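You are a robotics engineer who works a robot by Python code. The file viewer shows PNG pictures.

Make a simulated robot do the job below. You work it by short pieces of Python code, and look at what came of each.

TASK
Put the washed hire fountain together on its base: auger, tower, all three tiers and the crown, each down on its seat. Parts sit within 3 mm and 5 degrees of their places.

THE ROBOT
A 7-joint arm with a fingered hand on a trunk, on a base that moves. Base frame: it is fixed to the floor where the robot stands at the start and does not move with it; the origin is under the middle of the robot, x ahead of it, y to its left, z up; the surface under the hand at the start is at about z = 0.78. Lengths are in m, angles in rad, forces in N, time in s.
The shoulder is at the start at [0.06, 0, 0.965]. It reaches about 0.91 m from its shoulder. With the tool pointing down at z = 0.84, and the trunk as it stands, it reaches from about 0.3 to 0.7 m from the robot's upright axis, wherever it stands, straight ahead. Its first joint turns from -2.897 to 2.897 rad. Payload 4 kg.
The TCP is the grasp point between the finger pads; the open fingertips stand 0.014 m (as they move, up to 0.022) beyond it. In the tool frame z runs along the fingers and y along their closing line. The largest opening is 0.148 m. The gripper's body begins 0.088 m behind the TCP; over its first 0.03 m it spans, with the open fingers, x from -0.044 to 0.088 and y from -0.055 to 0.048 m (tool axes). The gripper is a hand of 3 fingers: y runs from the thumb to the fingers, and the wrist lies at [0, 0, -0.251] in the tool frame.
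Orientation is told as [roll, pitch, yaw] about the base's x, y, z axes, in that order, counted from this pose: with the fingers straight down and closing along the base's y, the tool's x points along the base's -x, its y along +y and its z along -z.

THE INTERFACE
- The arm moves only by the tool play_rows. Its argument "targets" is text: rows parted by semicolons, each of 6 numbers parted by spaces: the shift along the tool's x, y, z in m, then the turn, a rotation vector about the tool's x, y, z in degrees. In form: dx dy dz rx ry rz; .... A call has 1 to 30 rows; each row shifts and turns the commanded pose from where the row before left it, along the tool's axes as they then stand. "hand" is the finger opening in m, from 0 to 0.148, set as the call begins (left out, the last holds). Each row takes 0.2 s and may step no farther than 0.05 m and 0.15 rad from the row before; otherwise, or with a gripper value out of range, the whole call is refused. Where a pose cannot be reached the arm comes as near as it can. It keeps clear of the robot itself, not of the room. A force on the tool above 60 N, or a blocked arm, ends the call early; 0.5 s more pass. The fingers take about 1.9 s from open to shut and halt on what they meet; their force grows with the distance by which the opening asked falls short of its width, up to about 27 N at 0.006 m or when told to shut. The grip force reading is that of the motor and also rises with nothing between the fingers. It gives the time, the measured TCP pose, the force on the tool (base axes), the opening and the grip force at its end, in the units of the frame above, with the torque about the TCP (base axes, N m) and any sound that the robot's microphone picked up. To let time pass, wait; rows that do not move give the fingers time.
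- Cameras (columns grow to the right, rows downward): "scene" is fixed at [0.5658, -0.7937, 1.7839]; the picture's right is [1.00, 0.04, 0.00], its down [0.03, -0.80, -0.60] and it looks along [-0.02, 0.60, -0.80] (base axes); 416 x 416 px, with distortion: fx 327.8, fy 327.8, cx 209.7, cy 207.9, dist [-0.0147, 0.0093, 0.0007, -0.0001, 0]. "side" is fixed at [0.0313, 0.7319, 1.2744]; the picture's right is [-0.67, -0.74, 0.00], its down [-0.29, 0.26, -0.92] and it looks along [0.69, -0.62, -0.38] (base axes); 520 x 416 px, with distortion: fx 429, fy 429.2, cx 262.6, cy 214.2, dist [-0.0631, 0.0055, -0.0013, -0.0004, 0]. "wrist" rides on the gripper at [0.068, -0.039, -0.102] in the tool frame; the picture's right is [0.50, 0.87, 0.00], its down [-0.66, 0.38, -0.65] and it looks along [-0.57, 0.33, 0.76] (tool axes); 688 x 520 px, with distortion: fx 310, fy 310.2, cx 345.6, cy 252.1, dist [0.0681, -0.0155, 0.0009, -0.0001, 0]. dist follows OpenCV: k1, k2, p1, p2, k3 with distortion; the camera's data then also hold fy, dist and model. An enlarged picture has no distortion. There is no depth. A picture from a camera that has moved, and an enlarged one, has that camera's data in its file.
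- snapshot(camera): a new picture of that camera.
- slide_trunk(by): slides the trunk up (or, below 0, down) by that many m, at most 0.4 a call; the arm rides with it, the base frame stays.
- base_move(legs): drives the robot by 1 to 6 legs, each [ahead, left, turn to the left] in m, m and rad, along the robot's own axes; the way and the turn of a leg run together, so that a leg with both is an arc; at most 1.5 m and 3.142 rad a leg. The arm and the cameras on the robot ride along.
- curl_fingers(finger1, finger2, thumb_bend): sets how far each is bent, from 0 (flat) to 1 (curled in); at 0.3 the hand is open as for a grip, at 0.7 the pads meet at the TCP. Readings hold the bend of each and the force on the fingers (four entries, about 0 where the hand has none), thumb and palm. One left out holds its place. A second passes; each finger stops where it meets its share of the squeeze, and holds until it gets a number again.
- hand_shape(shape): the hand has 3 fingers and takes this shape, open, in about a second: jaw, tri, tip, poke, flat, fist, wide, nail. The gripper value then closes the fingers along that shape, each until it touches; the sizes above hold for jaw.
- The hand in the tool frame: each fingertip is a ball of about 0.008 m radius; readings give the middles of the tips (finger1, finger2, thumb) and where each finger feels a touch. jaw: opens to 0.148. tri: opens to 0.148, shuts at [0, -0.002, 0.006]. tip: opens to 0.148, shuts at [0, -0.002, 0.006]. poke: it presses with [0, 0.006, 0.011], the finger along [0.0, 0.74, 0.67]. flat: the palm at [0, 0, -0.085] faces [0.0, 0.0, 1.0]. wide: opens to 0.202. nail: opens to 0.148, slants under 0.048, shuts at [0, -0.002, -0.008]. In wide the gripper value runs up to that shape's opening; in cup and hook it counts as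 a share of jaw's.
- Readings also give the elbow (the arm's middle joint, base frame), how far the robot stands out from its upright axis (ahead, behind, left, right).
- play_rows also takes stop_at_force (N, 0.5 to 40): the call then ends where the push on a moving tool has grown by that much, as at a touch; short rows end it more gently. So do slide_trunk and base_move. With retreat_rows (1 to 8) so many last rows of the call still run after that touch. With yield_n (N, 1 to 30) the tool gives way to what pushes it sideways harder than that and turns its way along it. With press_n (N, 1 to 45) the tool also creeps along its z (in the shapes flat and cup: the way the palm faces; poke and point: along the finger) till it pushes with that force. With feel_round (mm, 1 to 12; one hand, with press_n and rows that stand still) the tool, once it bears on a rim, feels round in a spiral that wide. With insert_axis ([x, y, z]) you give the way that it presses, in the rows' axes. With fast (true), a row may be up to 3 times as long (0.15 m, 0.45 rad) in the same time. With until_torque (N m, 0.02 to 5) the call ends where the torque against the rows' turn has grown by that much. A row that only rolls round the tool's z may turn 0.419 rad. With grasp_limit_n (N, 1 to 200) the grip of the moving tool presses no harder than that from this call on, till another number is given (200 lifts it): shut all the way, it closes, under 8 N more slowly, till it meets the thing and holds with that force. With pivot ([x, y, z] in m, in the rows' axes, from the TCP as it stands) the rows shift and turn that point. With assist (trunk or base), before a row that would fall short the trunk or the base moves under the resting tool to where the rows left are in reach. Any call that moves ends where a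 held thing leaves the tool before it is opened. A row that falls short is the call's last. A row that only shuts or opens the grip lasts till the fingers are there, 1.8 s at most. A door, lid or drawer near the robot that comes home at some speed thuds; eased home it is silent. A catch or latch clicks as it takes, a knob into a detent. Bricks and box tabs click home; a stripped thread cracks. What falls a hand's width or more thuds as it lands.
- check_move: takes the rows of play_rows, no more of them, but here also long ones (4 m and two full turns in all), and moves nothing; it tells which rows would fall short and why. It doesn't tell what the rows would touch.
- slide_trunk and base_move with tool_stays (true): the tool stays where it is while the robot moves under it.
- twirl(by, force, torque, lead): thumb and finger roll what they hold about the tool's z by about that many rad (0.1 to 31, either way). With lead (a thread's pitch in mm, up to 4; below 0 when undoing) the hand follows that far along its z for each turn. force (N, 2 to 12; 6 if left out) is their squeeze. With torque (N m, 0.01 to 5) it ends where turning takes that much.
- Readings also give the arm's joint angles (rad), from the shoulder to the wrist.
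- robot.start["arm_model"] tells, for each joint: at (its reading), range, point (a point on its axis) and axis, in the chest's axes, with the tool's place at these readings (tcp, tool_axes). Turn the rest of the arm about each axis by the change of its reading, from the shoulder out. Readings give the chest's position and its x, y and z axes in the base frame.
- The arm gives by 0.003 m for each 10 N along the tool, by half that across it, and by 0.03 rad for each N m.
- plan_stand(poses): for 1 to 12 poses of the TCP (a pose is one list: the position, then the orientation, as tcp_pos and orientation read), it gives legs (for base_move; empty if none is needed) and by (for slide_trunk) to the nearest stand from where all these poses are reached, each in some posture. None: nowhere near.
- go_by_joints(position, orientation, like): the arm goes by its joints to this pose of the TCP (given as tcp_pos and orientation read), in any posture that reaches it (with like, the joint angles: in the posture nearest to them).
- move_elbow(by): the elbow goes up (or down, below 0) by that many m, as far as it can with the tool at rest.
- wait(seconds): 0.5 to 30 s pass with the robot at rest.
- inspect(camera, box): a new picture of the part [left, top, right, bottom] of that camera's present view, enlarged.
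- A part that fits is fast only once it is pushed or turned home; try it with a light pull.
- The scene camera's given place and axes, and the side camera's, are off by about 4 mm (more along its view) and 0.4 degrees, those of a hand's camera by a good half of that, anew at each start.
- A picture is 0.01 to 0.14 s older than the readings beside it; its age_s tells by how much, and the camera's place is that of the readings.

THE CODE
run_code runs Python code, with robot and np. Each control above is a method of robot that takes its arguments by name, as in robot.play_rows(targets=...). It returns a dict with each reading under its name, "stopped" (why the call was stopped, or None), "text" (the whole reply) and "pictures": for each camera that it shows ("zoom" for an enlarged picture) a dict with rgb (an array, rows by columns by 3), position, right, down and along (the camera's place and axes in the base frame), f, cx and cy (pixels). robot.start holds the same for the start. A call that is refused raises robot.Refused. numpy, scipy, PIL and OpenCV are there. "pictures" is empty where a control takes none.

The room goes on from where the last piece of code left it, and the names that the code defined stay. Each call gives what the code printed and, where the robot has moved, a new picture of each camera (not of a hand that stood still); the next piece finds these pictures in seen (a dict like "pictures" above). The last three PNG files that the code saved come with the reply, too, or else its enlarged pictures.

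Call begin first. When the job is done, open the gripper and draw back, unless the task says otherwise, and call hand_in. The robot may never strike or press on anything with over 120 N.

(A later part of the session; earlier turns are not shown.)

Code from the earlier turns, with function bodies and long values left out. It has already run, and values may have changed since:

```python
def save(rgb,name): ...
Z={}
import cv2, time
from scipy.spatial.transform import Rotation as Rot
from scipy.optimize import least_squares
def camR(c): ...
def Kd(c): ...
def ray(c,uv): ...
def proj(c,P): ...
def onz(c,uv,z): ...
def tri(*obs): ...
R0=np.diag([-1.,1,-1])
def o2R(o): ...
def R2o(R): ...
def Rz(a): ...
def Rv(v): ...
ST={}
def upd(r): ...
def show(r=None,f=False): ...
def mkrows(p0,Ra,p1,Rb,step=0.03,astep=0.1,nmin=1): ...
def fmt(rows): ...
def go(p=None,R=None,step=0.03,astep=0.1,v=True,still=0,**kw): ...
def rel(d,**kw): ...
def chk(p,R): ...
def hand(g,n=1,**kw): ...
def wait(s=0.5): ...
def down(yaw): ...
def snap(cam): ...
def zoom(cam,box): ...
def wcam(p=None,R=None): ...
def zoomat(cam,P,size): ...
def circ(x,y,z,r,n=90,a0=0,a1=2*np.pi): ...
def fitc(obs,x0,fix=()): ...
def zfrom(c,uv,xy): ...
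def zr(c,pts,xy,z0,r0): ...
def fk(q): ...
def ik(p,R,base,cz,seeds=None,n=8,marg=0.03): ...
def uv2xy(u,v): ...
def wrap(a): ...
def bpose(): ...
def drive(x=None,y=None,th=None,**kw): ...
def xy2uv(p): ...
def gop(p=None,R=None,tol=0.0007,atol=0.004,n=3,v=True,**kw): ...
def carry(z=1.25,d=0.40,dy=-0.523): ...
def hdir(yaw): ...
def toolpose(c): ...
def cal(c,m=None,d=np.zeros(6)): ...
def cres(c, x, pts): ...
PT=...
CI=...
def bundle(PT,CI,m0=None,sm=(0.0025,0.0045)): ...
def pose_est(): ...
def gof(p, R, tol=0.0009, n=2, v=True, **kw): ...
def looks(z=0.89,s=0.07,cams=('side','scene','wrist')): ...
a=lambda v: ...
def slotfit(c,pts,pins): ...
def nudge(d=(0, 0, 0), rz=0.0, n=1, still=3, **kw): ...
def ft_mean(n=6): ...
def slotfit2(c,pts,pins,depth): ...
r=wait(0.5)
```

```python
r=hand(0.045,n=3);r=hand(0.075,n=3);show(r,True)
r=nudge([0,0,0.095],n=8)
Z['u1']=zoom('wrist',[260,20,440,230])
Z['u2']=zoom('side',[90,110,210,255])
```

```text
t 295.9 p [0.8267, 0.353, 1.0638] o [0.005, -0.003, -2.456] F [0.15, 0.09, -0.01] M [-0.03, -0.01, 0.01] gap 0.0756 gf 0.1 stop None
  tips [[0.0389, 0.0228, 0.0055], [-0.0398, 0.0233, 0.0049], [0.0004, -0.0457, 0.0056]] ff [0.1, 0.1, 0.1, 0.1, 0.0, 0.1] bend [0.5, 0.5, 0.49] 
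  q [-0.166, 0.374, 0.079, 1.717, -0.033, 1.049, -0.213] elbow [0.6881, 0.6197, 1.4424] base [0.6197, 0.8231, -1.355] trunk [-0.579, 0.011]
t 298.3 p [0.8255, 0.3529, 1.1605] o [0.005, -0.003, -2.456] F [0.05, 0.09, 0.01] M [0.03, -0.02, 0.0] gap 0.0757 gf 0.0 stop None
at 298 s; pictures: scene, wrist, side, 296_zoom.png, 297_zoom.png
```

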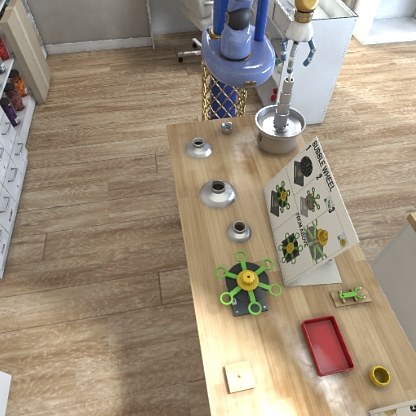

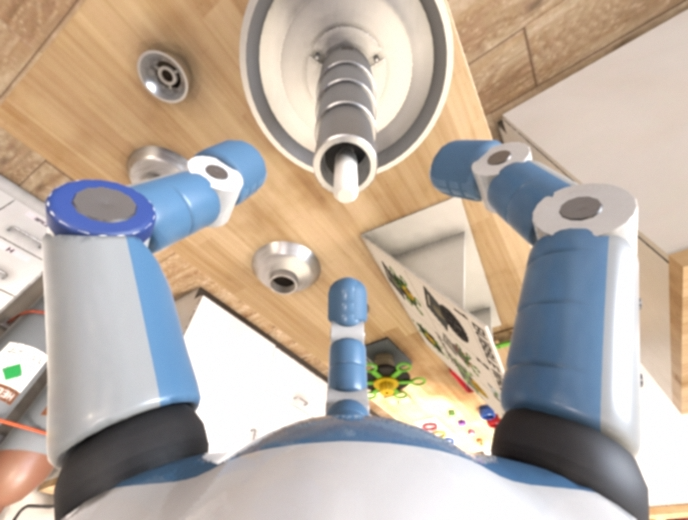

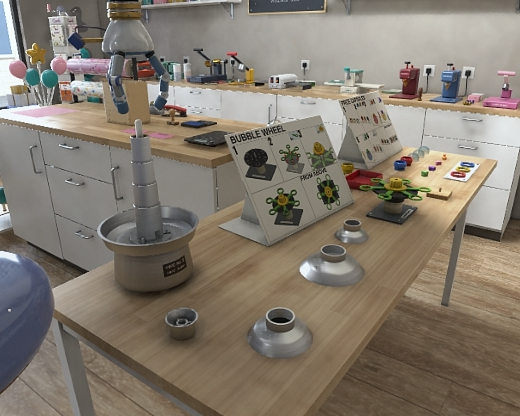

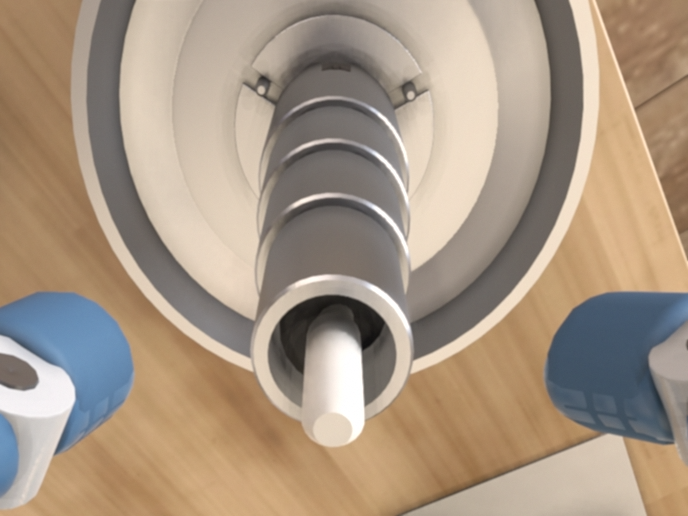

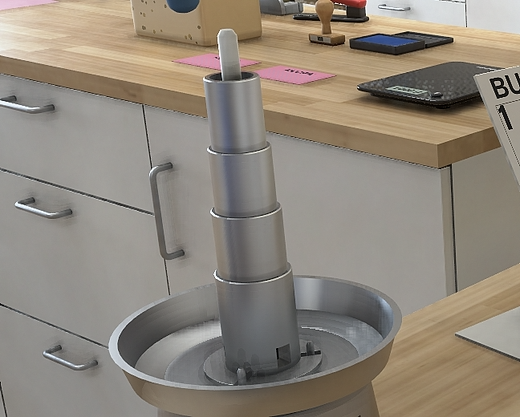

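```python
c=cal(Z['u1']);x,e=fitc([(c,[(251,350),(415,350),(333,274),(283,406),(385,406)])],[.824,.35,1.091,.0187],fix=(2,));print('tower top',x,e,'auger',onz(c,(332,429),1.123))
go([0.70,0.33,1.17],down(-2.1));r=hand(0.148,n=3)
go([0.59,0.15,1.05],down(-2.0))
B=[]
for yaw,d in [(-2.0,0.02),(-0.7,0.02)]:
    r=go(np.array([0.565,0.040,0.90])-d*hdir(yaw),down(yaw),still=3,assist='trunk') if False else go(np.array([0.565,0.040,0.90])-(d+0.07*(yaw==-2.0))*hdir(yaw)+np.array([0,0.0,0]),down(yaw),still=3)
    B.append(zoomat('wrist',[0.565,0.04,0.815],0.10))
    break
show(r,True)
```

```text
tower top [0.8242 0.3514 1.091  0.0186] 1.22 auger [0.8237 0.3505 1.123 ]
t 299.8 p [0.6976, 0.3288, 1.1683] o [0.002, -0.002, -2.092] F [0.8, 0.7, -0.3] M [0.01, 0.0, 0.02] gap 0.0757 gf 0.2 stop None
  err 0.0032 0.0085
t 303.8 p [0.5921, 0.1485, 1.0485] o [-0.001, 0.002, -2.006] F [1.0, -0.1, 0.2] M [0.01, 0.03, 0.0] gap 0.1467 gf 0.1 stop None
  err 0.003 0.0064
t 305.6 p [0.5568, 0.1315, 0.9028] o [0.0, 0.002, -1.995] F [0.01, -0.22, -0.7] M [0.0, 0.01, -0.01] gap 0.1467 gf 0.1 stop None
  err 0.0034 0.0054
t 305.6 p [0.5568, 0.1315, 0.9028] o [0.0, 0.002, -1.995] F [0.01, -0.22, -0.7] M [0.0, 0.01, -0.01] gap 0.1467 gf 0.1 stop None
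  tips [[0.0717, 0.0405, 0.0064], [-0.0711, 0.042, 0.0056], [0.0003, -0.0823, 0.0062]] ff [0.0, 0.1, 0.0, 0.0, 0.0, 0.1] bend [0.3, 0.3, 0.31] 
  q [0.34, 1.176, 0.021, 0.777, -0.021, 1.192, -1.253] elbow [0.5915, 0.4413, 1.239] base [0.6197, 0.8231, -1.355] trunk [-0.579, 0.011]
at 306 s; pictures: scene, wrist, side, 303_zoom.png
```

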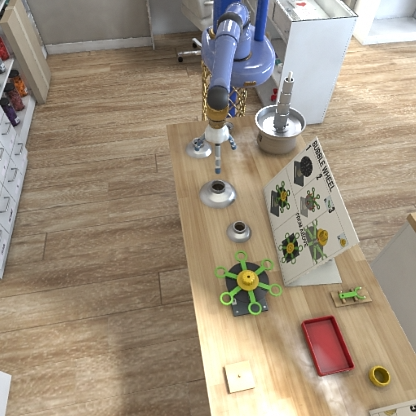

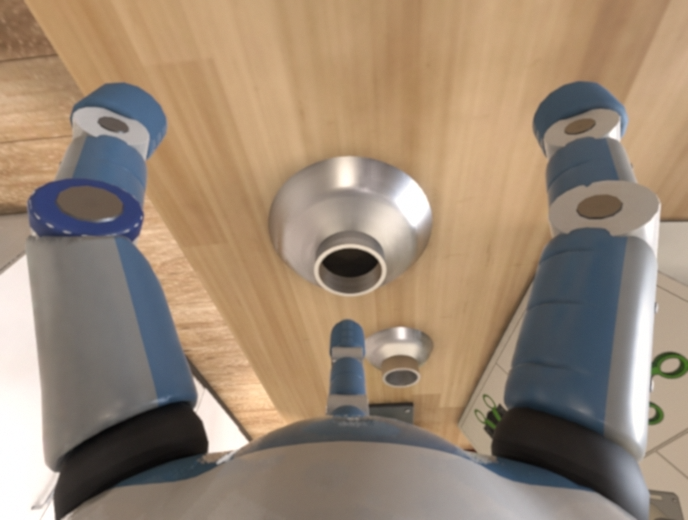

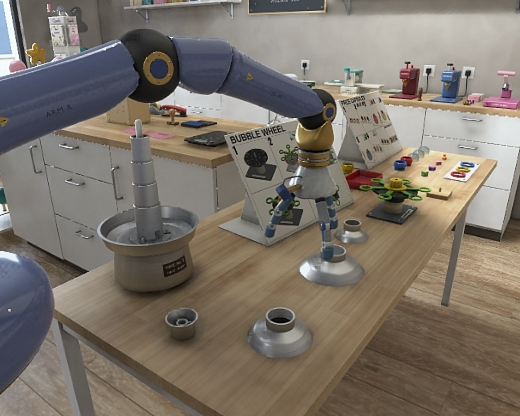

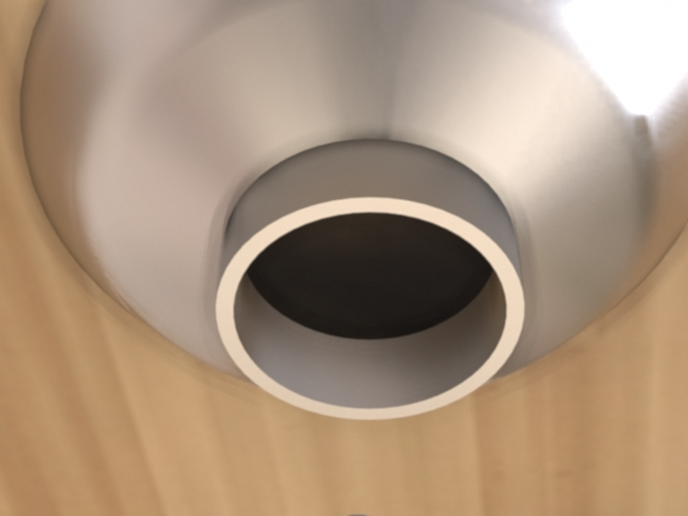

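```python
def tilt(az,th): return Rz(az)@Rv([0,-th,0])@R0
TH=np.radians(42)
c=cal(B[0])
xo,e=fitc([(c,[(216,310),(525,310),(370,197),(370,420)])],[.565,.04,.83,.0288],fix=(2,));print(xo,e)
xi,e=fitc([(c,[(233,311),(507,311),(370,212),(370,408)])],[.565,.04,.83,.0255],fix=(2,));print(xi,e)
print('inner low',zr(c,[(370,339),(300,324),(440,324)],xi[:2],.81,.0255),'outer low',zr(c,[(370,139),(260,180),(480,180)],xi[:2],.81,.0285))
AZ=-1.64;RG=tilt(AZ,TH)
rel([0,0,0.04])
r=upd(robot.curl_fingers(finger1=0.69,finger2=0.69,thumb_bend=0.25));r=wait(1.5);show(r,True)
G=np.array([0,-0.037,0.006])
p=np.array([xo[0],xo[1],0.88])-RG@G
print(chk(p,RG))
r=gof(p,RG);show(r,True)
B.append(zoomat('wrist',[0.565,0.04,0.825],0.11))
Z['h1']=zoom('side',[270,130,400,290])
```

```text
[0.5683 0.0394 0.83   0.0284] 0.22
[0.5682 0.0394 0.83   0.0251] 0.28
inner low (array([0.5682, 0.0394, 0.8101, 0.0259]), 0.36) outer low (array([0.5682, 0.0394, 0.8115, 0.0268]), 0.09)
t 306.4 p [0.5578, 0.1305, 0.9427] o [0.0, 0.0, -1.995] F [-0.1, -0.4, -0.5] M [0.01, -0.03, 0.02] gap 0.1467 gf 0.0 stop None
t 309.2 p [0.5567, 0.1306, 0.9414] o [0.0, 0.002, -1.995] F [-0.04, 0.03, -0.03] M [-0.02, 0.01, 0.0] gap 0.0829 gf 0.1 stop None
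  tips [[0.0085, 0.0046, 0.0055], [-0.0088, 0.0046, 0.0058], [-0.0002, -0.0924, 0.0024]] ff [0.0, 0.0, 0.0, 0.1, 0.0, 0.1] bend [0.69, 0.69, 0.29] 
  q [0.34, 1.124, 0.023, 0.756, -0.023, 1.267, -1.253] elbow [0.5931, 0.4473, 1.2558] base [0.6197, 0.8231, -1.355] trunk [-0.579, 0.011]
every row is in reach
fingertips at the last pose, as now bent (base frame): [[0.61, 0.044, 0.873], [0.609, 0.03, 0.886], [0.513, 0.046, 0.883]]
t 313.4 p [0.6059, 0.0409, 0.8847] o [0.008, -0.732, -1.642] F [0.03, -0.16, 0.03] M [0.01, 0.03, 0.01] gap 0.0829 gf 0.0 stop None
t 313.4 p [0.6059, 0.0409, 0.8847] o [0.008, -0.732, -1.642] F [0.03, -0.16, 0.03] M [0.01, 0.03, 0.01] gap 0.0829 gf 0.0 stop None
  tips [[0.0085, 0.0046, 0.0055], [-0.0088, 0.0046, 0.0058], [-0.0002, -0.0924, 0.0024]] ff [0.0, 0.0, 0.0, 0.0, 0.0, 0.0] bend [0.69, 0.69, 0.31] 
  q [0.22, 1.042, -0.037, 1.351, -0.183, 0.019, -1.33] elbow [0.6272, 0.4551, 1.2848] base [0.6197, 0.8231, -1.355] trunk [-0.579, 0.011]
at 313 s; pictures: scene, wrist, side, 314_zoom.png, 315_zoom.png
```

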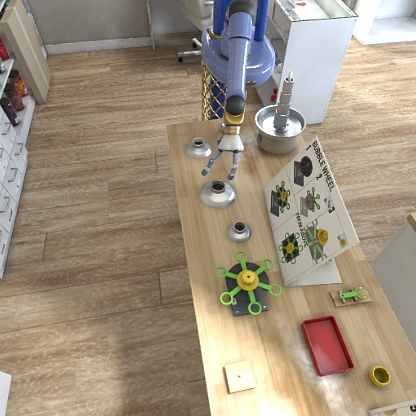

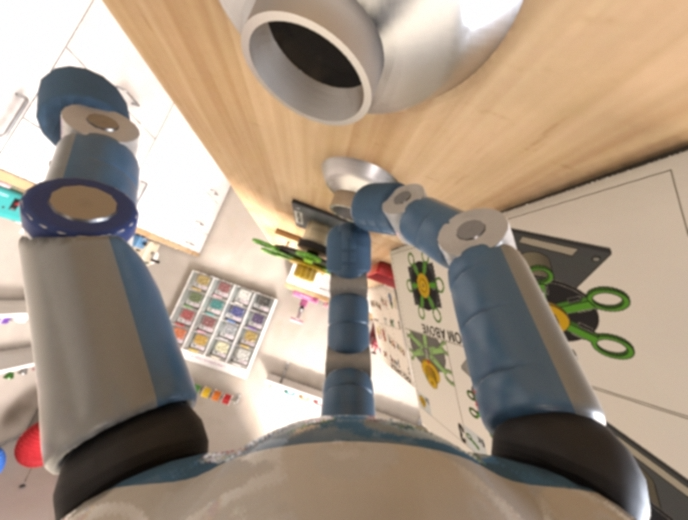

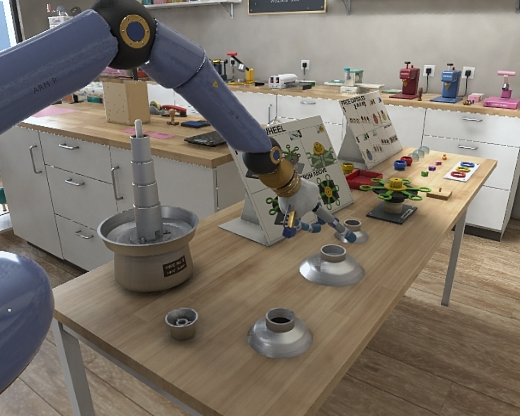

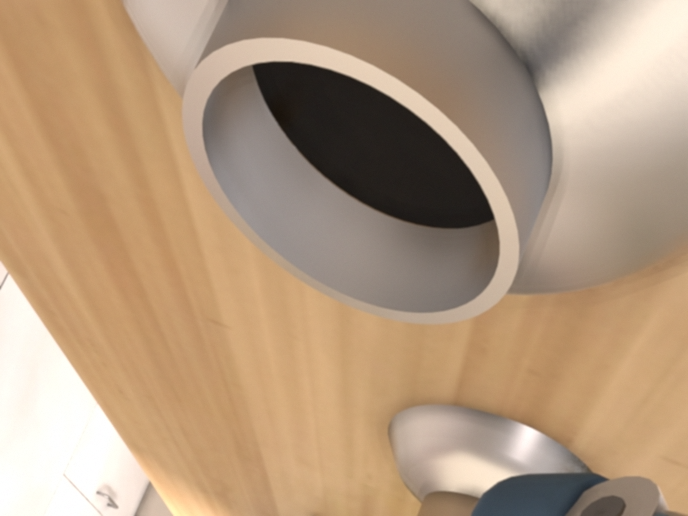

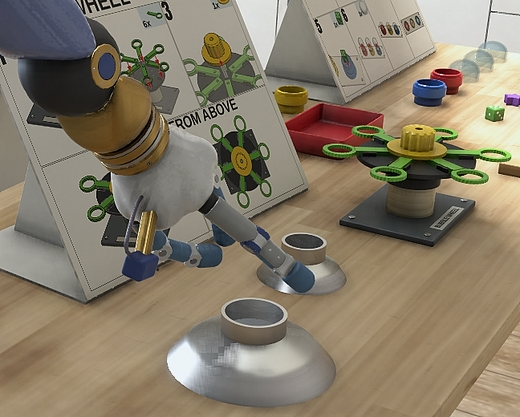

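```python
def edgepts(c,x,n=48,w=6,sign=0,arc=None):
    # refine points on the projected circle by the strongest brightness step along its normal
    g=cv2.GaussianBlur(cv2.cvtColor(np.asarray(c['rgb']).astype(np.uint8),cv2.COLOR_RGB2GRAY).astype(np.float32),(0,0),1.0)
    from scipy.ndimage import map_coordinates
    P=circ(*x,n=n);uv=proj(c,P);uv2=proj(c,circ(x[0],x[1],x[2],x[3]*1.01,n=n));out=[]
    tt=np.roll(uv,-1,0)-np.roll(uv,1,0);nn=np.c_[tt[:,1],-tt[:,0]];nn/=np.linalg.norm(nn,axis=1)[:,None];nn*=np.sign(((uv2-uv)*nn).sum(1))[:,None]
    s=np.arange(-w,w+.01,.25)
    for u,k in zip(uv,nn):
        if not(w+2<u[0]<g.shape[1]-w-2 and w+2<u[1]<g.shape[0]-w-2):continue
        pr=map_coordinates(g,[u[1]+s*k[1],u[0]+s*k[0]],order=1);d=np.gradient(pr);d=d*sign if sign else np.abs(d);i=np.argmax(d)
        if d[i]>0.8 and 0<i<len(s)-1:out.append(u+s[i]*k)
    return out
def rfit(obs,x0,fix=()):
    x0=np.array(x0,float);free=[i for i in range(4) if i not in fix]
    def res(v):
        x=x0.copy();x[free]=v;out=[]
        for c,pts in obs:
            uv=proj(c,circ(*x,n=360));pts=np.array(pts);D=uv[None]-pts[:,None];i=np.argmin((D**2).sum(2),1);t=uv[(i+1)%360]-uv[i-1];t/=np.linalg.norm(t,axis=1)[:,None];d=D[np.arange(len(pts)),i]
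            out.append(d[:,0]*t[:,1]-d[:,1]*t[:,0])
        return np.concatenate(out)
    s=least_squares(res,x0[free],x_scale=1e-3,diff_step=1e-5,loss='soft_l1',f_scale=0.7);x=x0.copy();x[free]=s.x
    return x,round(float(np.median(np.abs(s.fun))),2)
c0,c1=cal(B[0]),cal(B[1])
p1=[(202,118),(253,65),(290,62),(400,103),(470,175),(500,245),(470,301),(420,312),(300,268),(225,190)]
xa,e=rfit([(c1,p1)],xi,fix=(3,));print(xa,e)
e1=edgepts(c1,xa,sign=1);e0=edgepts(c0,xi,sign=1)
print('single',rfit([(c1,e1)],xa,fix=(3,)),rfit([(c1,e1)],xa,fix=(2,)),len(e1))
xb,e=rfit([(c0,e0),(c1,e1)],xa);print('both',xb,e)
print('tool',c1['T'][0])
```

```text
[0.5675 0.0348 0.8281 0.0251] 0.43
single (array([0.5674, 0.0352, 0.8285, 0.0251]), 0.1) (array([0.5674, 0.0346, 0.8281, 0.0252]), 0.1) 48
both [0.5678 0.0413 0.8326 0.024 ] 0.95
tool [0.6058 0.0403 0.8843]
at 313 s; pictures: none, as the robot has not moved
```

```python
rel([0,0,0.08])
MID=np.array([0.476,0.293,0.8235])
go([0.52,0.25,1.0],tilt(-1.8,0.3))
CV=[]
def view(p,R,P,size):
    r=go(p,R,still=3,v=False)
    if r['stopped'] or 'short' in r['text']: print('!!',r['stopped'],r['text'][:300])
    c=zoomat('wrist',P,size);CV.append(c);return c
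for yaw,h,d in [(-2.0,0.075,0.0),(-0.5,0.075,0.0),(-2.0,0.17,0.02),(-3.6,0.075,0.0),(-5.1,0.075,0.0),(-3.6,0.12,0.02)]:
    R=down(yaw)
    if abs(Rot.from_matrix(ST['R'].T@R).magnitude())>2.5: go(None,down(-2.8),v=False)
    view(MID+[0,0,h]-d*hdir(yaw),R,MID,0.075)
go(MID+[0,0,0.1],down(-2.2),v=False)
for az,h,back in [(-1.9,0.045,0.0),(-1.9,0.06,0.06),(-1.0,0.045,0.0),(-1.0,0.06,0.05)]:
    R=tilt(az,TH);view(MID+[0,0,h]-R@G-back*np.array([np.cos(az),np.sin(az),0]),R,MID,0.085)
show(None,True)
def montage(ims,name,cols=4,w=344):
    ims=[cv2.resize(np.asarray(i).astype(np.uint8),(w,int(w*i.shape[0]/i.shape[1]))) for i in ims];h=max(i.shape[0] for i in ims)
    M=np.zeros((h*((len(ims)+cols-1)//cols),w*cols,3),np.uint8)
    for k,i in enumerate(ims):M[k//cols*h:k//cols*h+i.shape[0],k%cols*w:k%cols*w+w]=i
    save(M,name)
def over(c,xs,pts=None):
    im=np.asarray(c['rgb']).astype(np.uint8).copy()
    for x in xs:
        for u in proj(c,circ(*x,n=60)):
            if np.all(np.abs(u)<5000):cv2.circle(im,(int(round(u[0])),int(round(u[1]))),1,(255,0,0),-1)
    for u in (pts if pts is not None else []):cv2.circle(im,(int(round(u[0])),int(round(u[1]))),2,(0,255,0),-1)
    return im
montage([over(cal(c),[[*MID,0.0222]]) for c in CV],'m.png')
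```

```text
t 314.5 p [0.6074, 0.042, 0.9647] o [0.008, -0.732, -1.642] F [0.2, 0.5, 0.2] M [0.0, -0.01, 0.01] gap 0.0829 gf 0.1 stop None
t 316.4 p [0.5202, 0.2526, 0.9985] o [0.001, -0.31, -1.803] F [-0.1, -0.1, -0.6] M [0.0, 0.0, 0.0] gap 0.0829 gf 0.0 stop None
  err 0.003 0.0104
t 347.7 p [0.4779, 0.3596, 0.8903] o [-0.001, -0.731, -0.993] F [0.25, 0.26, 0.24] M [0.04, -0.01, 0.02] gap 0.0829 gf 0.2 stop None
  tips [[0.0085, 0.0046, 0.0055], [-0.0078, 0.0049, 0.006], [-0.0002, -0.0924, 0.0024]] ff [0.0, 0.0, 0.0, 0.0, 0.1, 0.0] bend [0.69, 0.69, 0.31] 
  q [0.654, 0.728, -0.346, 2.197, -1.511, -0.916, -1.187] elbow [0.5129, 0.545, 1.3728] base [0.6197, 0.8231, -1.355] trunk [-0.579, 0.011]
at 348 s; pictures: scene, wrist, side, m.png
```

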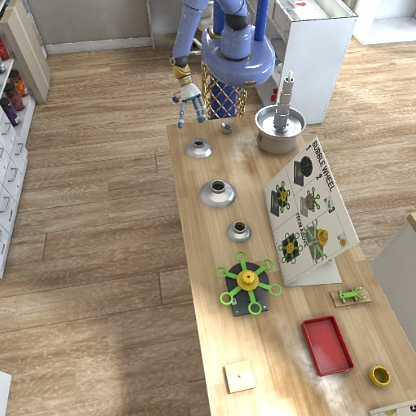

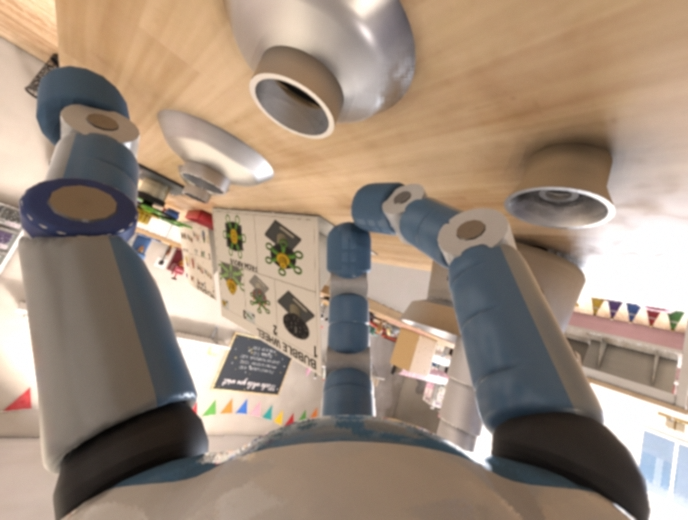

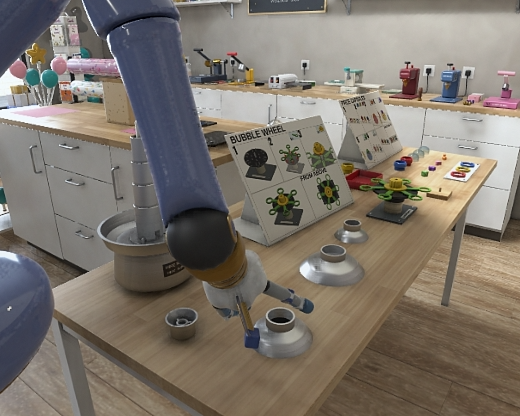

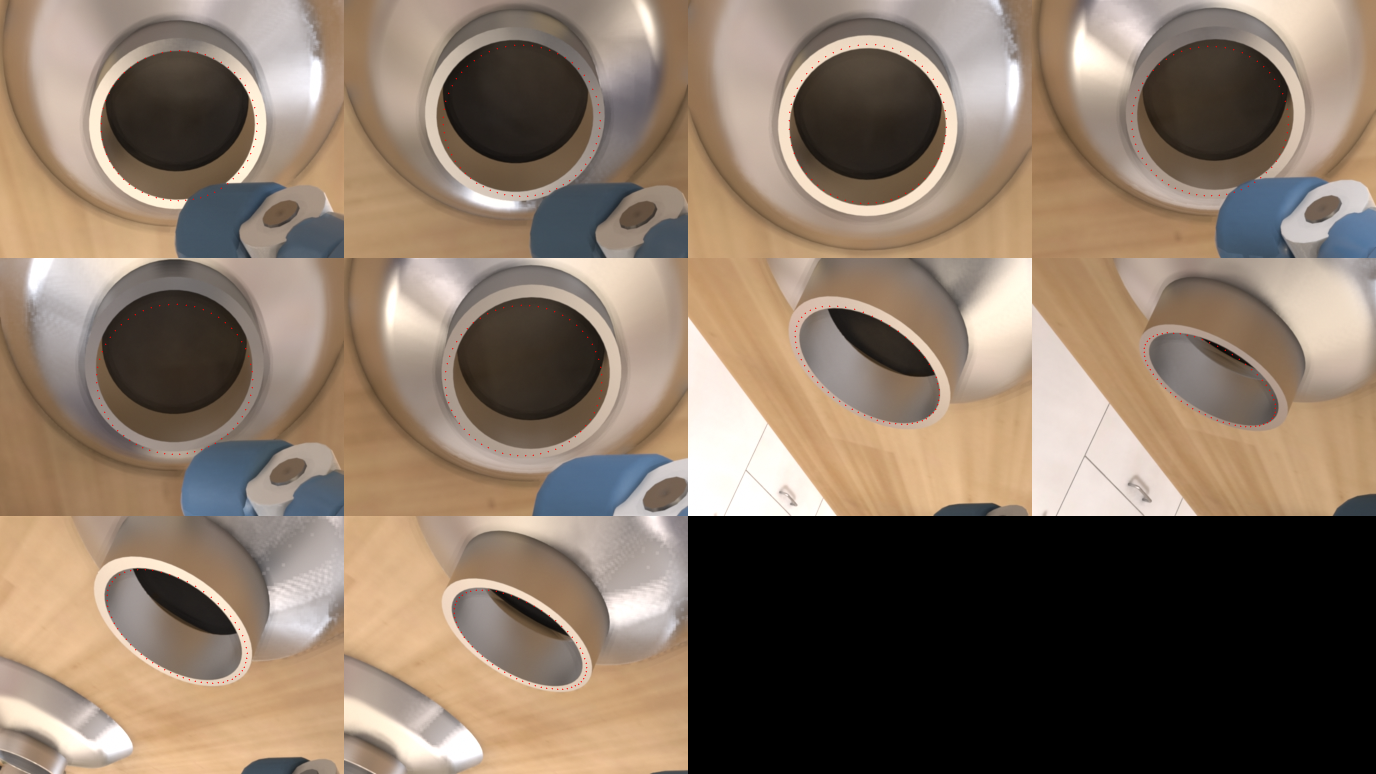

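```python
from scipy.ndimage import map_coordinates
def findc(c,x,rng=0.006,st=0.0004,sign=1):
    g=cv2.GaussianBlur(cv2.cvtColor(np.asarray(c['rgb']).astype(np.uint8),cv2.COLOR_RGB2GRAY).astype(np.float32),(0,0),1.5);best=None
    for dx in np.arange(-rng,rng+1e-9,st):
        for dy in np.arange(-rng,rng+1e-9,st):
            a_=proj(c,circ(x[0]+dx,x[1]+dy,x[2],x[3]+0.0012,n=60));b_=proj(c,circ(x[0]+dx,x[1]+dy,x[2],x[3]-0.0012,n=60))
            d=sign*(map_coordinates(g,[a_[:,1],a_[:,0]],order=1,mode='nearest')-map_coordinates(g,[b_[:,1],b_[:,0]],order=1,mode='nearest'))
            s=np.sum(np.sign(d)*np.sqrt(np.abs(d)))
            if best is None or s>best[0]:best=(s,dx,dy)
    x=np.array([x[0]+best[1],x[1]+best[2],x[2],x[3]])
    for w_ in (8,4,3):
        pts=edgepts(c,x,w=w_,sign=sign);x,e=rfit([(c,pts)],x,fix=(2,))
    pts=[p for p in pts if abs(cres(c,x,[p])[0])<1.5]
    return x,e,pts
ims=[];EP=[]
for c in CV:
    cc=cal(c);x,e,pts=findc(cc,[*MID,0.0222]);print(x,e,len(pts));EP.append(pts);ims.append(over(cc,[],pts))
montage(ims,'m.png')
CI2=CI+[([*MID,0.022],[(c,p[::3]) for c,p in zip(CV,EP)]),([.568,.038,.83,.025],[(B[0],e0[::3]),(B[1],e1[::3])])]
MOUNT,P,Cc=bundle(PT,CI2);print(P[:5]);print(Cc)
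```

```text
[0.4756 0.2931 0.8235 0.0219] 0.24 44
[0.4746 0.2911 0.8235 0.022 ] 0.08 47
[0.4761 0.2922 0.8235 0.0221] 0.08 48
[0.4781 0.2917 0.8235 0.022 ] 0.24 48
[0.4766 0.2892 0.8235 0.0219] 0.08 46
[0.4783 0.291  0.8235 0.0221] 0.03 48
[0.4768 0.2933 0.8235 0.0216] 0.01 48
[0.4775 0.2943 0.8235 0.0218] 0.22 48
[0.4749 0.2924 0.8235 0.0216] 0.01 48
[0.4747 0.2928 0.8235 0.0218] 0.24 48
mount [-0.0005  0.0001 -0.0033  0.006  -0.0029  0.0013] sd [0.0005 0.0004 0.0009 0.0015 0.0015 0.0025] rms 0.26964053713355335
[[ 0.824   0.35    0.8877]
 [ 0.802   0.3786  0.8858]
 [ 0.8598  0.3548  0.8856]
 [ 0.8102  0.3167  0.8857]
 [ 0.6434 -0.6205  1.0488]]
[[0.6002 0.4156 0.814  0.029 ]
 [0.6002 0.4157 0.8031 0.0071]
 [0.7611 0.1477 1.0043 0.0146]
 [0.4764 0.291  0.8236 0.0224]
 [0.5682 0.0354 0.8298 0.0255]]
at 348 s; pictures: m.png
```

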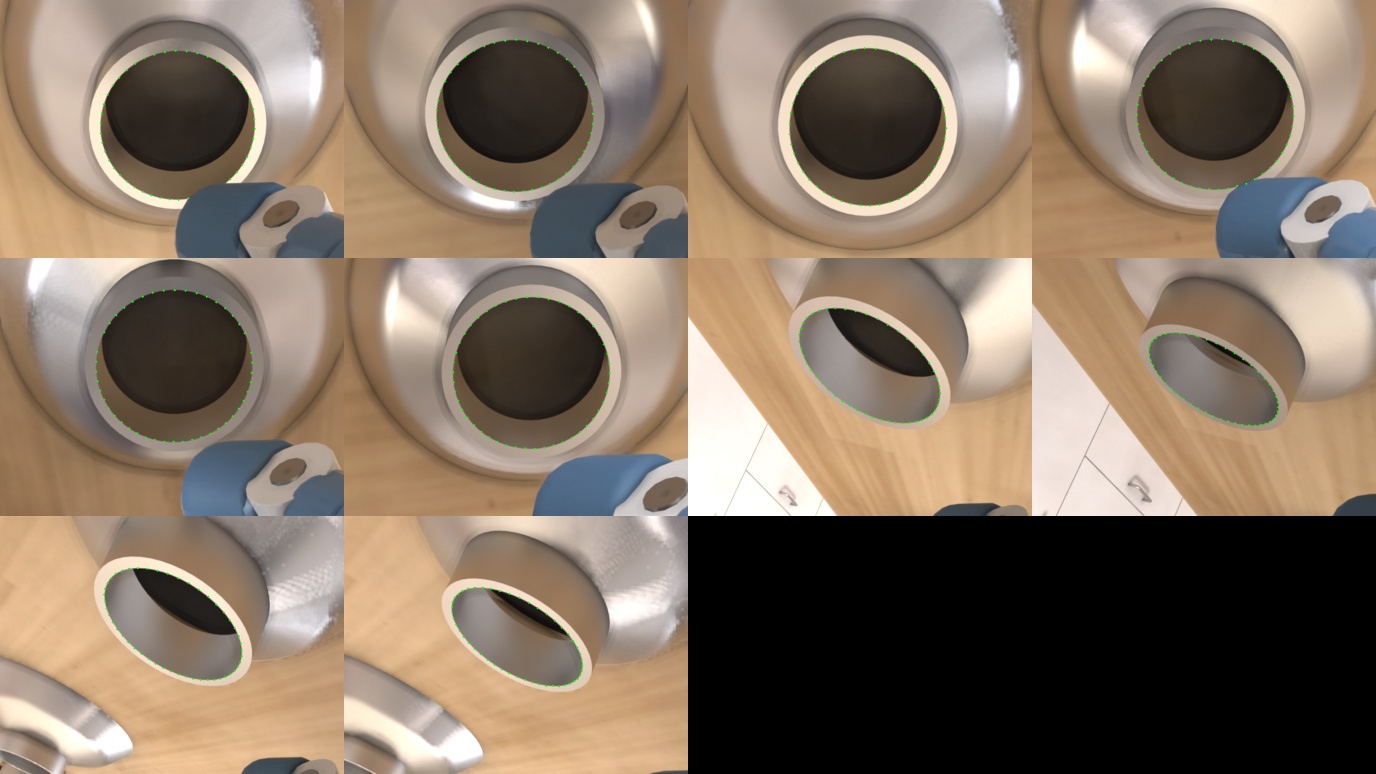

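```python
BIG=np.array([0.5682,0.0354,0.8298])
rel([0,0,0.06])
r=upd(robot.curl_fingers(finger1=0.705,finger2=0.705,thumb_bend=0.3));r=wait(1.0);show(r,True)
RG=tilt(AZ,TH)
go(np.array([0.55,0.17,0.96]),RG)
G=np.array([0,-0.039,0.006])
r=gof(BIG+[0,0,0.03]-RG@G,RG,step=0.015);show(r,True)
c=cal(zoomat('wrist',BIG,0.10));x,e,pts=findc(c,[*BIG,0.0255],rng=0.004);print(x,e,len(pts),rfit([(c,pts)],[*BIG,0.0255],fix=(3,)))
tp,tR=c['T'];print('tips',np.array(r['fingertips'])@tR.T+tp)
```

```text
t 348.6 p [0.4775, 0.3586, 0.9485] o [-0.002, -0.731, -0.996] F [-0.8, 0.9, 0.0] M [-0.02, -0.03, 0.02] gap 0.0829 gf 0.0 stop None
  err 0.0021 0.0037
t 350.5 p [0.4777, 0.3589, 0.9487] o [-0.001, -0.733, -0.992] F [-0.06, -0.09, -0.02] M [-0.02, 0.03, 0.0] gap 0.0763 gf 0.0 stop None
  tips [[0.0069, 0.0054, 0.006], [-0.0065, 0.0047, 0.0065], [-0.0004, -0.0866, 0.0049]] ff [0.0, 0.0, 0.0, 0.0, 0.1, 0.0] bend [0.69, 0.69, 0.31] 
  q [0.618, 0.557, -0.393, 2.22, -1.667, -0.906, -1.005] elbow [0.5381, 0.5803, 1.4132] base [0.6197, 0.8231, -1.355] trunk [-0.579, 0.011]
t 352.4 p [0.5496, 0.1697, 0.9607] o [-0.004, -0.733, -1.638] F [-0.7, 0.3, -0.2] M [0.03, 0.0, 0.07] gap 0.0758 gf 0.2 stop None
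t 355.4 p [0.6072, 0.0367, 0.8643] o [-0.005, -0.73, -1.638] F [0.02, -0.25, -0.05] M [0.0, 0.0, 0.0] gap 0.0758 gf 0.0 stop None
t 355.4 p [0.6072, 0.0367, 0.8643] o [-0.005, -0.73, -1.638] F [0.02, -0.25, -0.05] M [0.0, 0.0, 0.0] gap 0.0758 gf 0.0 stop None
  tips [[0.0069, 0.0054, 0.006], [-0.0065, 0.0047, 0.0065], [-0.0004, -0.0866, 0.0049]] ff [0.1, 0.0, 0.0, 0.0, 0.1, 0.0] bend [0.69, 0.69, 0.31] 
  q [0.211, 1.096, -0.042, 1.306, -0.82, 0.016, -0.686] elbow [0.6306, 0.4459, 1.2653] base [0.6197, 0.8231, -1.355] trunk [-0.579, 0.011]
[0.5684 0.0376 0.8298 0.0252] 0.01 48 (array([0.5683, 0.0362, 0.829 , 0.0255]), 0.01)
tips [[0.6123 0.0372 0.8556]
 [0.6109 0.027  0.8641]
 [0.5202 0.039  0.8615]]
at 355 s; pictures: scene, wrist, side, 347_zoom.png
```

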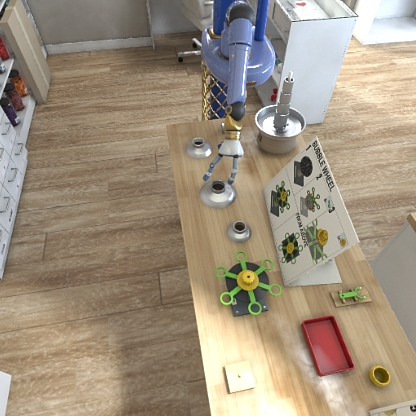

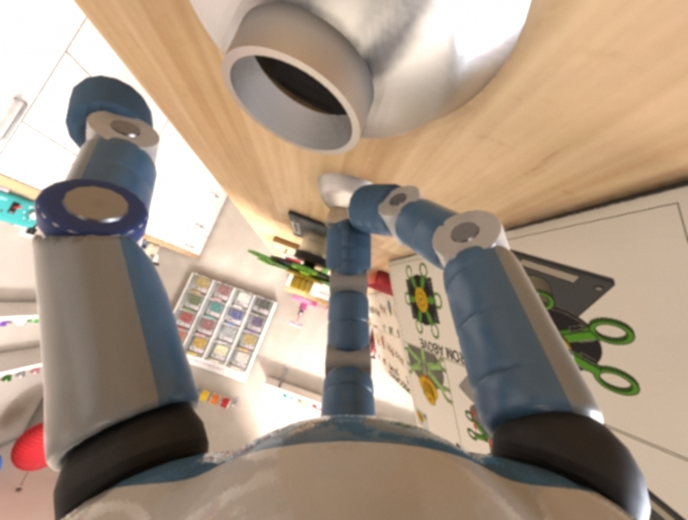

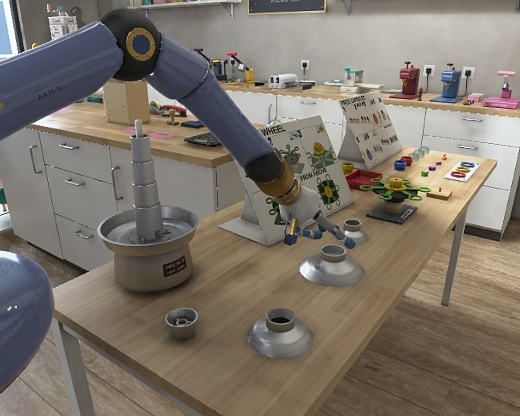

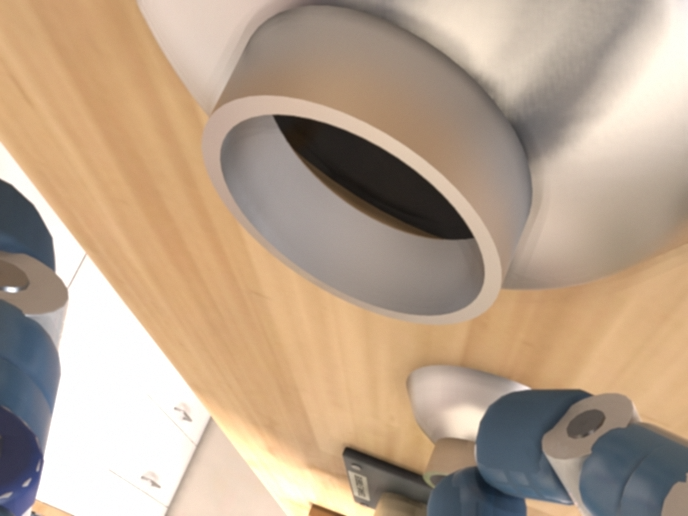

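```python
AZ=-2.1;RG=tilt(AZ,TH)
BIG=np.array([0.5683,0.0358,0.8295])
r=go(BIG+[0,0,0.04]-RG@G,RG,astep=0.04,step=0.01);show(r,True)
r=gof(BIG+[0,0,0.025]-RG@G,RG,step=0.015);show(r,True)
c=cal(zoomat('wrist',BIG,0.10));x,e,pts=findc(c,[*BIG,0.0255],rng=0.004);print(x,e,len(pts),rfit([(c,pts)],[*BIG,0.0255],fix=(3,)))
G1=np.array([0,-0.031,0.006])
def chkpath(way):
    rows=[];p,R=ST['p'],ST['R']
    for p2,R2 in way: rows+=mkrows(p,R,p2,R2,0.06,0.2);p,R=p2,R2
    print(len(rows));return robot.check_move(targets=fmt(rows))['text']
RF=tilt(-1.9,TH)
print(chkpath([(BIG+[0,0,0.1]-RG@G1,RG),(np.array([0.62,0.22,1.1])-RF@G1,RF),(np.array([0.66,0.30,1.19])-RF@G1,RF),(np.array([0.824,0.351,1.19])-RF@G1,RF),(np.array([0.824,0.351,0.96])-RF@G1,RF)]))
q=np.array(r['joint angles'])
for P_,R_ in [([0.62,0.22,1.1],RF),([0.66,0.30,1.19],RF),([0.824,0.351,1.19],RF),([0.824,0.351,1.08],RF),([0.824,0.351,0.96],RF)]:
    q,e=ik(np.array(P_)-R_@G1,R_,bpose(),1.144,seeds=q,n=1);print(P_,q,round(e,4))
```

```text
t 358.2 p [0.6048, 0.0189, 0.8751] o [0.006, -0.729, -2.106] F [0.2, 0.9, 0.4] M [-0.03, 0.04, 0.0] gap 0.0758 gf 0.0 stop None
t 358.2 p [0.6048, 0.0189, 0.8751] o [0.006, -0.729, -2.106] F [0.2, 0.9, 0.4] M [-0.03, 0.04, 0.0] gap 0.0758 gf 0.0 stop None
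  tips [[0.0069, 0.0054, 0.006], [-0.0065, 0.0047, 0.0065], [-0.0004, -0.0866, 0.0049]] ff [0.1, 0.1, 0.1, 0.0, 0.0, 0.1] bend [0.69, 0.69, 0.31] 
  q [-0.014, 1.215, -0.278, 1.042, -0.571, 0.384, -0.351] elbow [0.6926, 0.4431, 1.2287] base [0.6197, 0.8231, -1.355] trunk [-0.579, 0.011]
t 361.1 p [0.6032, 0.0195, 0.859] o [-0.007, -0.732, -2.095] F [-0.37, -0.13, 0.48] M [-0.04, -0.01, -0.02] gap 0.0758 gf 0.1 stop None
t 361.1 p [0.6032, 0.0195, 0.859] o [-0.007, -0.732, -2.095] F [-0.37, -0.13, 0.48] M [-0.04, -0.01, -0.02] gap 0.0758 gf 0.1 stop None
  tips [[0.0069, 0.0054, 0.006], [-0.0065, 0.0047, 0.0065], [-0.0004, -0.0866, 0.0049]] ff [0.0, 0.0, 0.1, 0.1, 0.1, 0.0] bend [0.69, 0.69, 0.31] 
  q [-0.021, 1.251, -0.293, 1.025, -0.574, 0.377, -0.335] elbow [0.6971, 0.4376, 1.2175] base [0.6197, 0.8231, -1.355] trunk [-0.579, 0.011]
[0.5686 0.036  0.8295 0.0254] 0.03 48 (array([0.5683, 0.0355, 0.8292, 0.0255]), 0.03)
17
every row is in reach
fingertips at the last pose, as now bent (base frame): [[0.86, 0.345, 0.956], [0.856, 0.335, 0.966], [0.772, 0.37, 0.961]]
[0.62, 0.22, 1.1] [-0.3512  0.2804 -0.4435  1.9746 -0.7088  0.3309 -0.4541] 0.0
[0.66, 0.3, 1.19] [-0.4536 -0.0443 -0.314   2.0418 -0.7611  0.6795 -0.3963] 0.0
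[0.824, 0.351, 1.19] [-0.7139  0.0975 -0.1234  1.8825 -0.8035  0.9803 -0.0299] 0.0
[0.824, 0.351, 1.08] [-0.7406  0.247  -0.1599  2.0672 -0.9958  0.7563  0.2948] 0.0
[0.824, 0.351, 0.96] [-0.7978  0.5239 -0.2316  2.1434 -1.3234  0.5648  0.7751] 0.0
at 361 s; pictures: scene, wrist, side, 355_zoom.png
```

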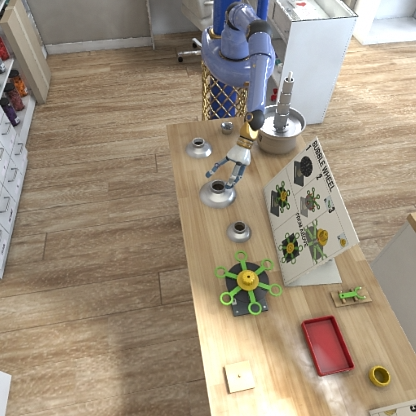

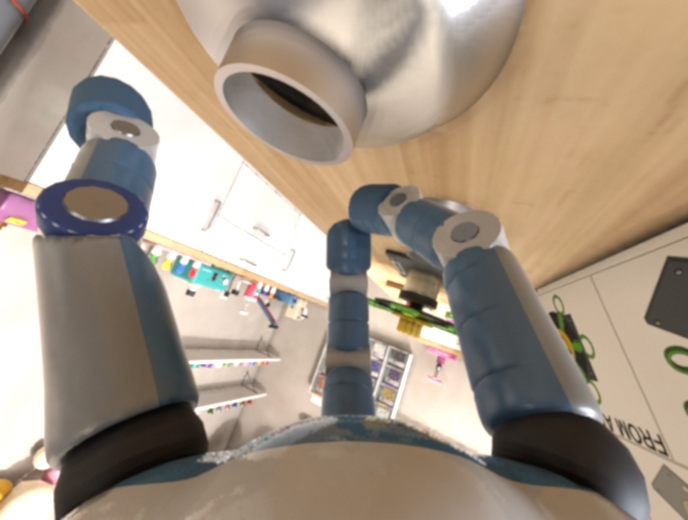

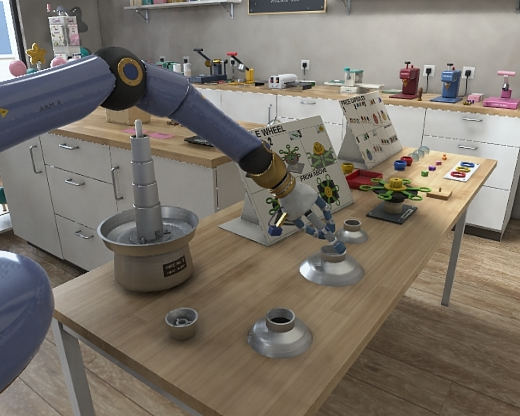

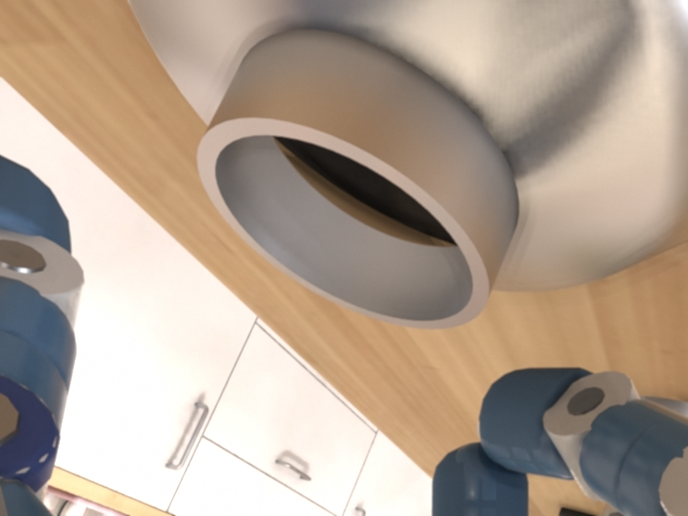

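```python
BIG=np.array([0.5683,0.0355,0.8295])
r=gof(BIG+[0,0,-0.006]-RG@G,RG,step=0.004,stop_at_force=3,n=1);show(r,True)
Z['k0']=zoomat('wrist',BIG,0.12)
G2=np.array([0,-0.0335,0.006])
if not r['stopped']:
    r=nudge(RG@(G-G2),n=5,stop_at_force=2.5);show(r,True)
Z['k1']=zoomat('wrist',BIG,0.12);Z['k2']=zoomat('side',BIG,0.13)
tp,tR=cal(Z['k1'])['T'];print('tips',np.array(r['fingertips'])@tR.T+tp, tR.T@(BIG-[0,0,.006]-tp))
```

```text
t 364.5 p [0.605, 0.0183, 0.829] o [0.008, -0.733, -2.108] F [0.07, 0.28, -0.08] M [-0.01, 0.01, -0.01] gap 0.0758 gf 0.0 stop None
t 364.5 p [0.605, 0.0183, 0.829] o [0.008, -0.733, -2.108] F [0.07, 0.28, -0.08] M [-0.01, 0.01, -0.01] gap 0.0758 gf 0.0 stop None
  tips [[0.0069, 0.0054, 0.006], [-0.0065, 0.0047, 0.0065], [-0.0004, -0.0866, 0.0049]] ff [0.1, 0.0, 0.1, 0.1, 0.1, 0.0] bend [0.69, 0.69, 0.31] 
  q [-0.028, 1.326, -0.316, 0.981, -0.571, 0.344, -0.293] elbow [0.701, 0.4383, 1.1918] base [0.6197, 0.8231, -1.355] trunk [-0.579, 0.011]
t 366.3 p [0.6016, 0.0229, 0.8273] o [0.008, -0.733, -2.108] F [-0.18, 0.05, 0.06] M [-0.01, -0.03, -0.03] gap 0.0758 gf 0.0 stop None
t 366.3 p [0.6016, 0.0229, 0.8273] o [0.008, -0.733, -2.108] F [-0.18, 0.05, 0.06] M [-0.01, -0.03, -0.03] gap 0.0758 gf 0.0 stop None
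  tips [[0.0069, 0.0054, 0.006], [-0.0065, 0.0047, 0.0065], [-0.0004, -0.0866, 0.0049]] ff [0.1, 0.1, 0.0, 0.1, 0.0, 0.1] bend [0.69, 0.69, 0.31] 
  q [-0.03, 1.316, -0.326, 1.011, -0.574, 0.323, -0.284] elbow [0.7006, 0.435, 1.1948] base [0.6197, 0.8231, -1.355] trunk [-0.579, 0.011]
tips [[0.6058 0.0211 0.8182]
 [0.5999 0.0126 0.8268]
 [0.524  0.0636 0.8233]] [-0.0017 -0.0342  0.0063]
at 366 s; pictures: scene, wrist, side, 361_zoom.png, 363_zoom.png, 364_zoom.png
```

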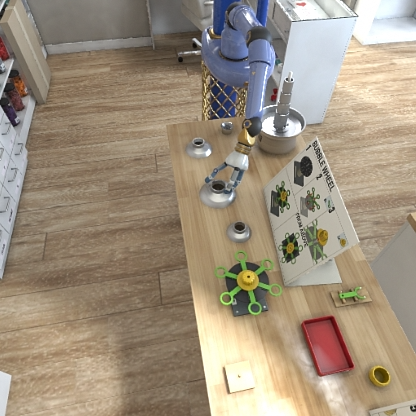

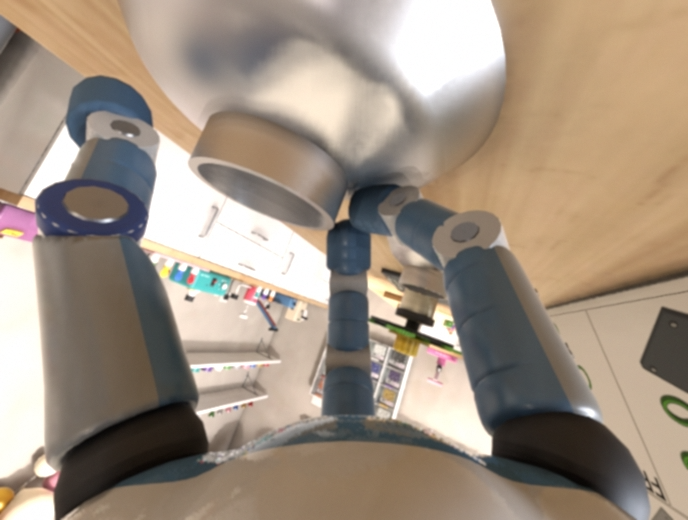

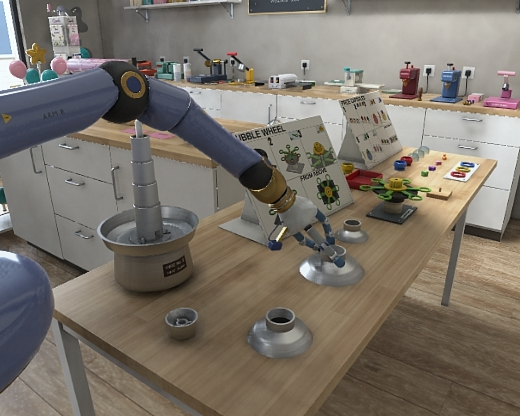

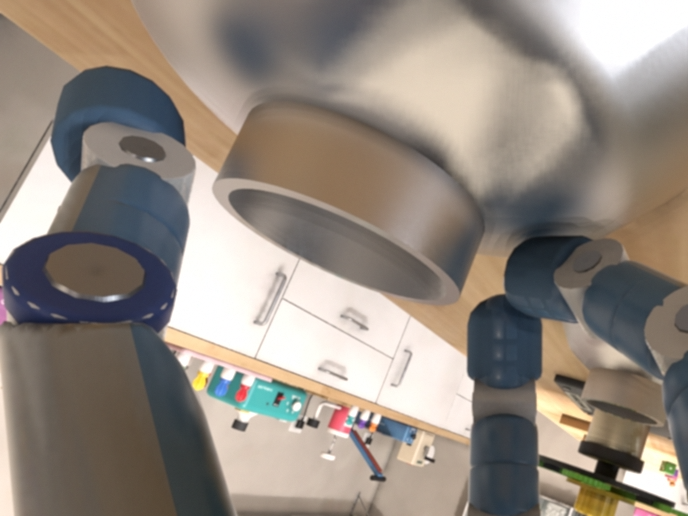

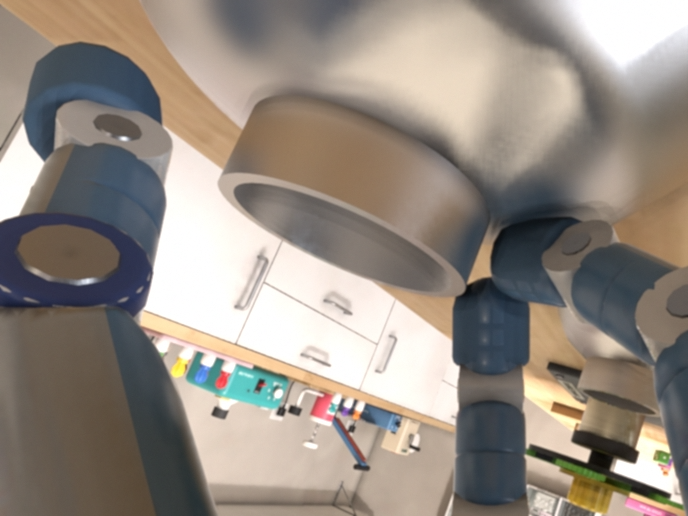

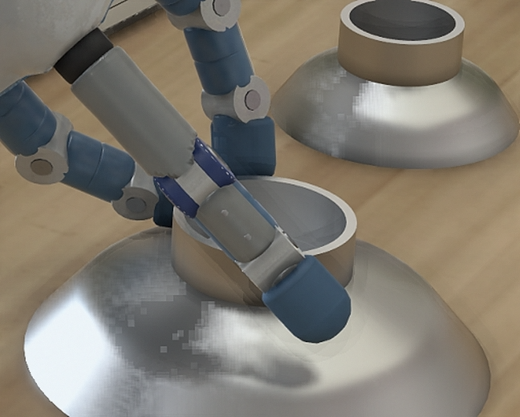

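```python
def collar(c,x0,r):
    cc=cal(c);x=np.array([*x0,r])
    for w_ in (10,5,3):
        pts=edgepts(cc,x,w=w_,sign=1);x,e=rfit([(cc,pts)],x,fix=(3,))
    return x,e,pts
x,e,pts=collar(Z['k1'],BIG,0.0255);print(x,e,len(pts));tp,tR=Z['k1']['T'];print('collar top in tool',tR.T@(x[:3]-tp),'tips rel. top',np.array(r['fingertips'])@tR.T+tp-x[:3])
save(over(cal(Z['k1']),[x,[*x[:3],.0288]],pts),'m.png')
```

```text
[0.5683 0.0368 0.8295 0.0255] 0.3 42
collar top in tool [-0.0049 -0.0348  0.001 ] tips rel. top [[ 0.0375 -0.0157 -0.0113]
 [ 0.0316 -0.0242 -0.0027]
 [-0.0443  0.0268 -0.0062]]
at 366 s; pictures: m.png
```

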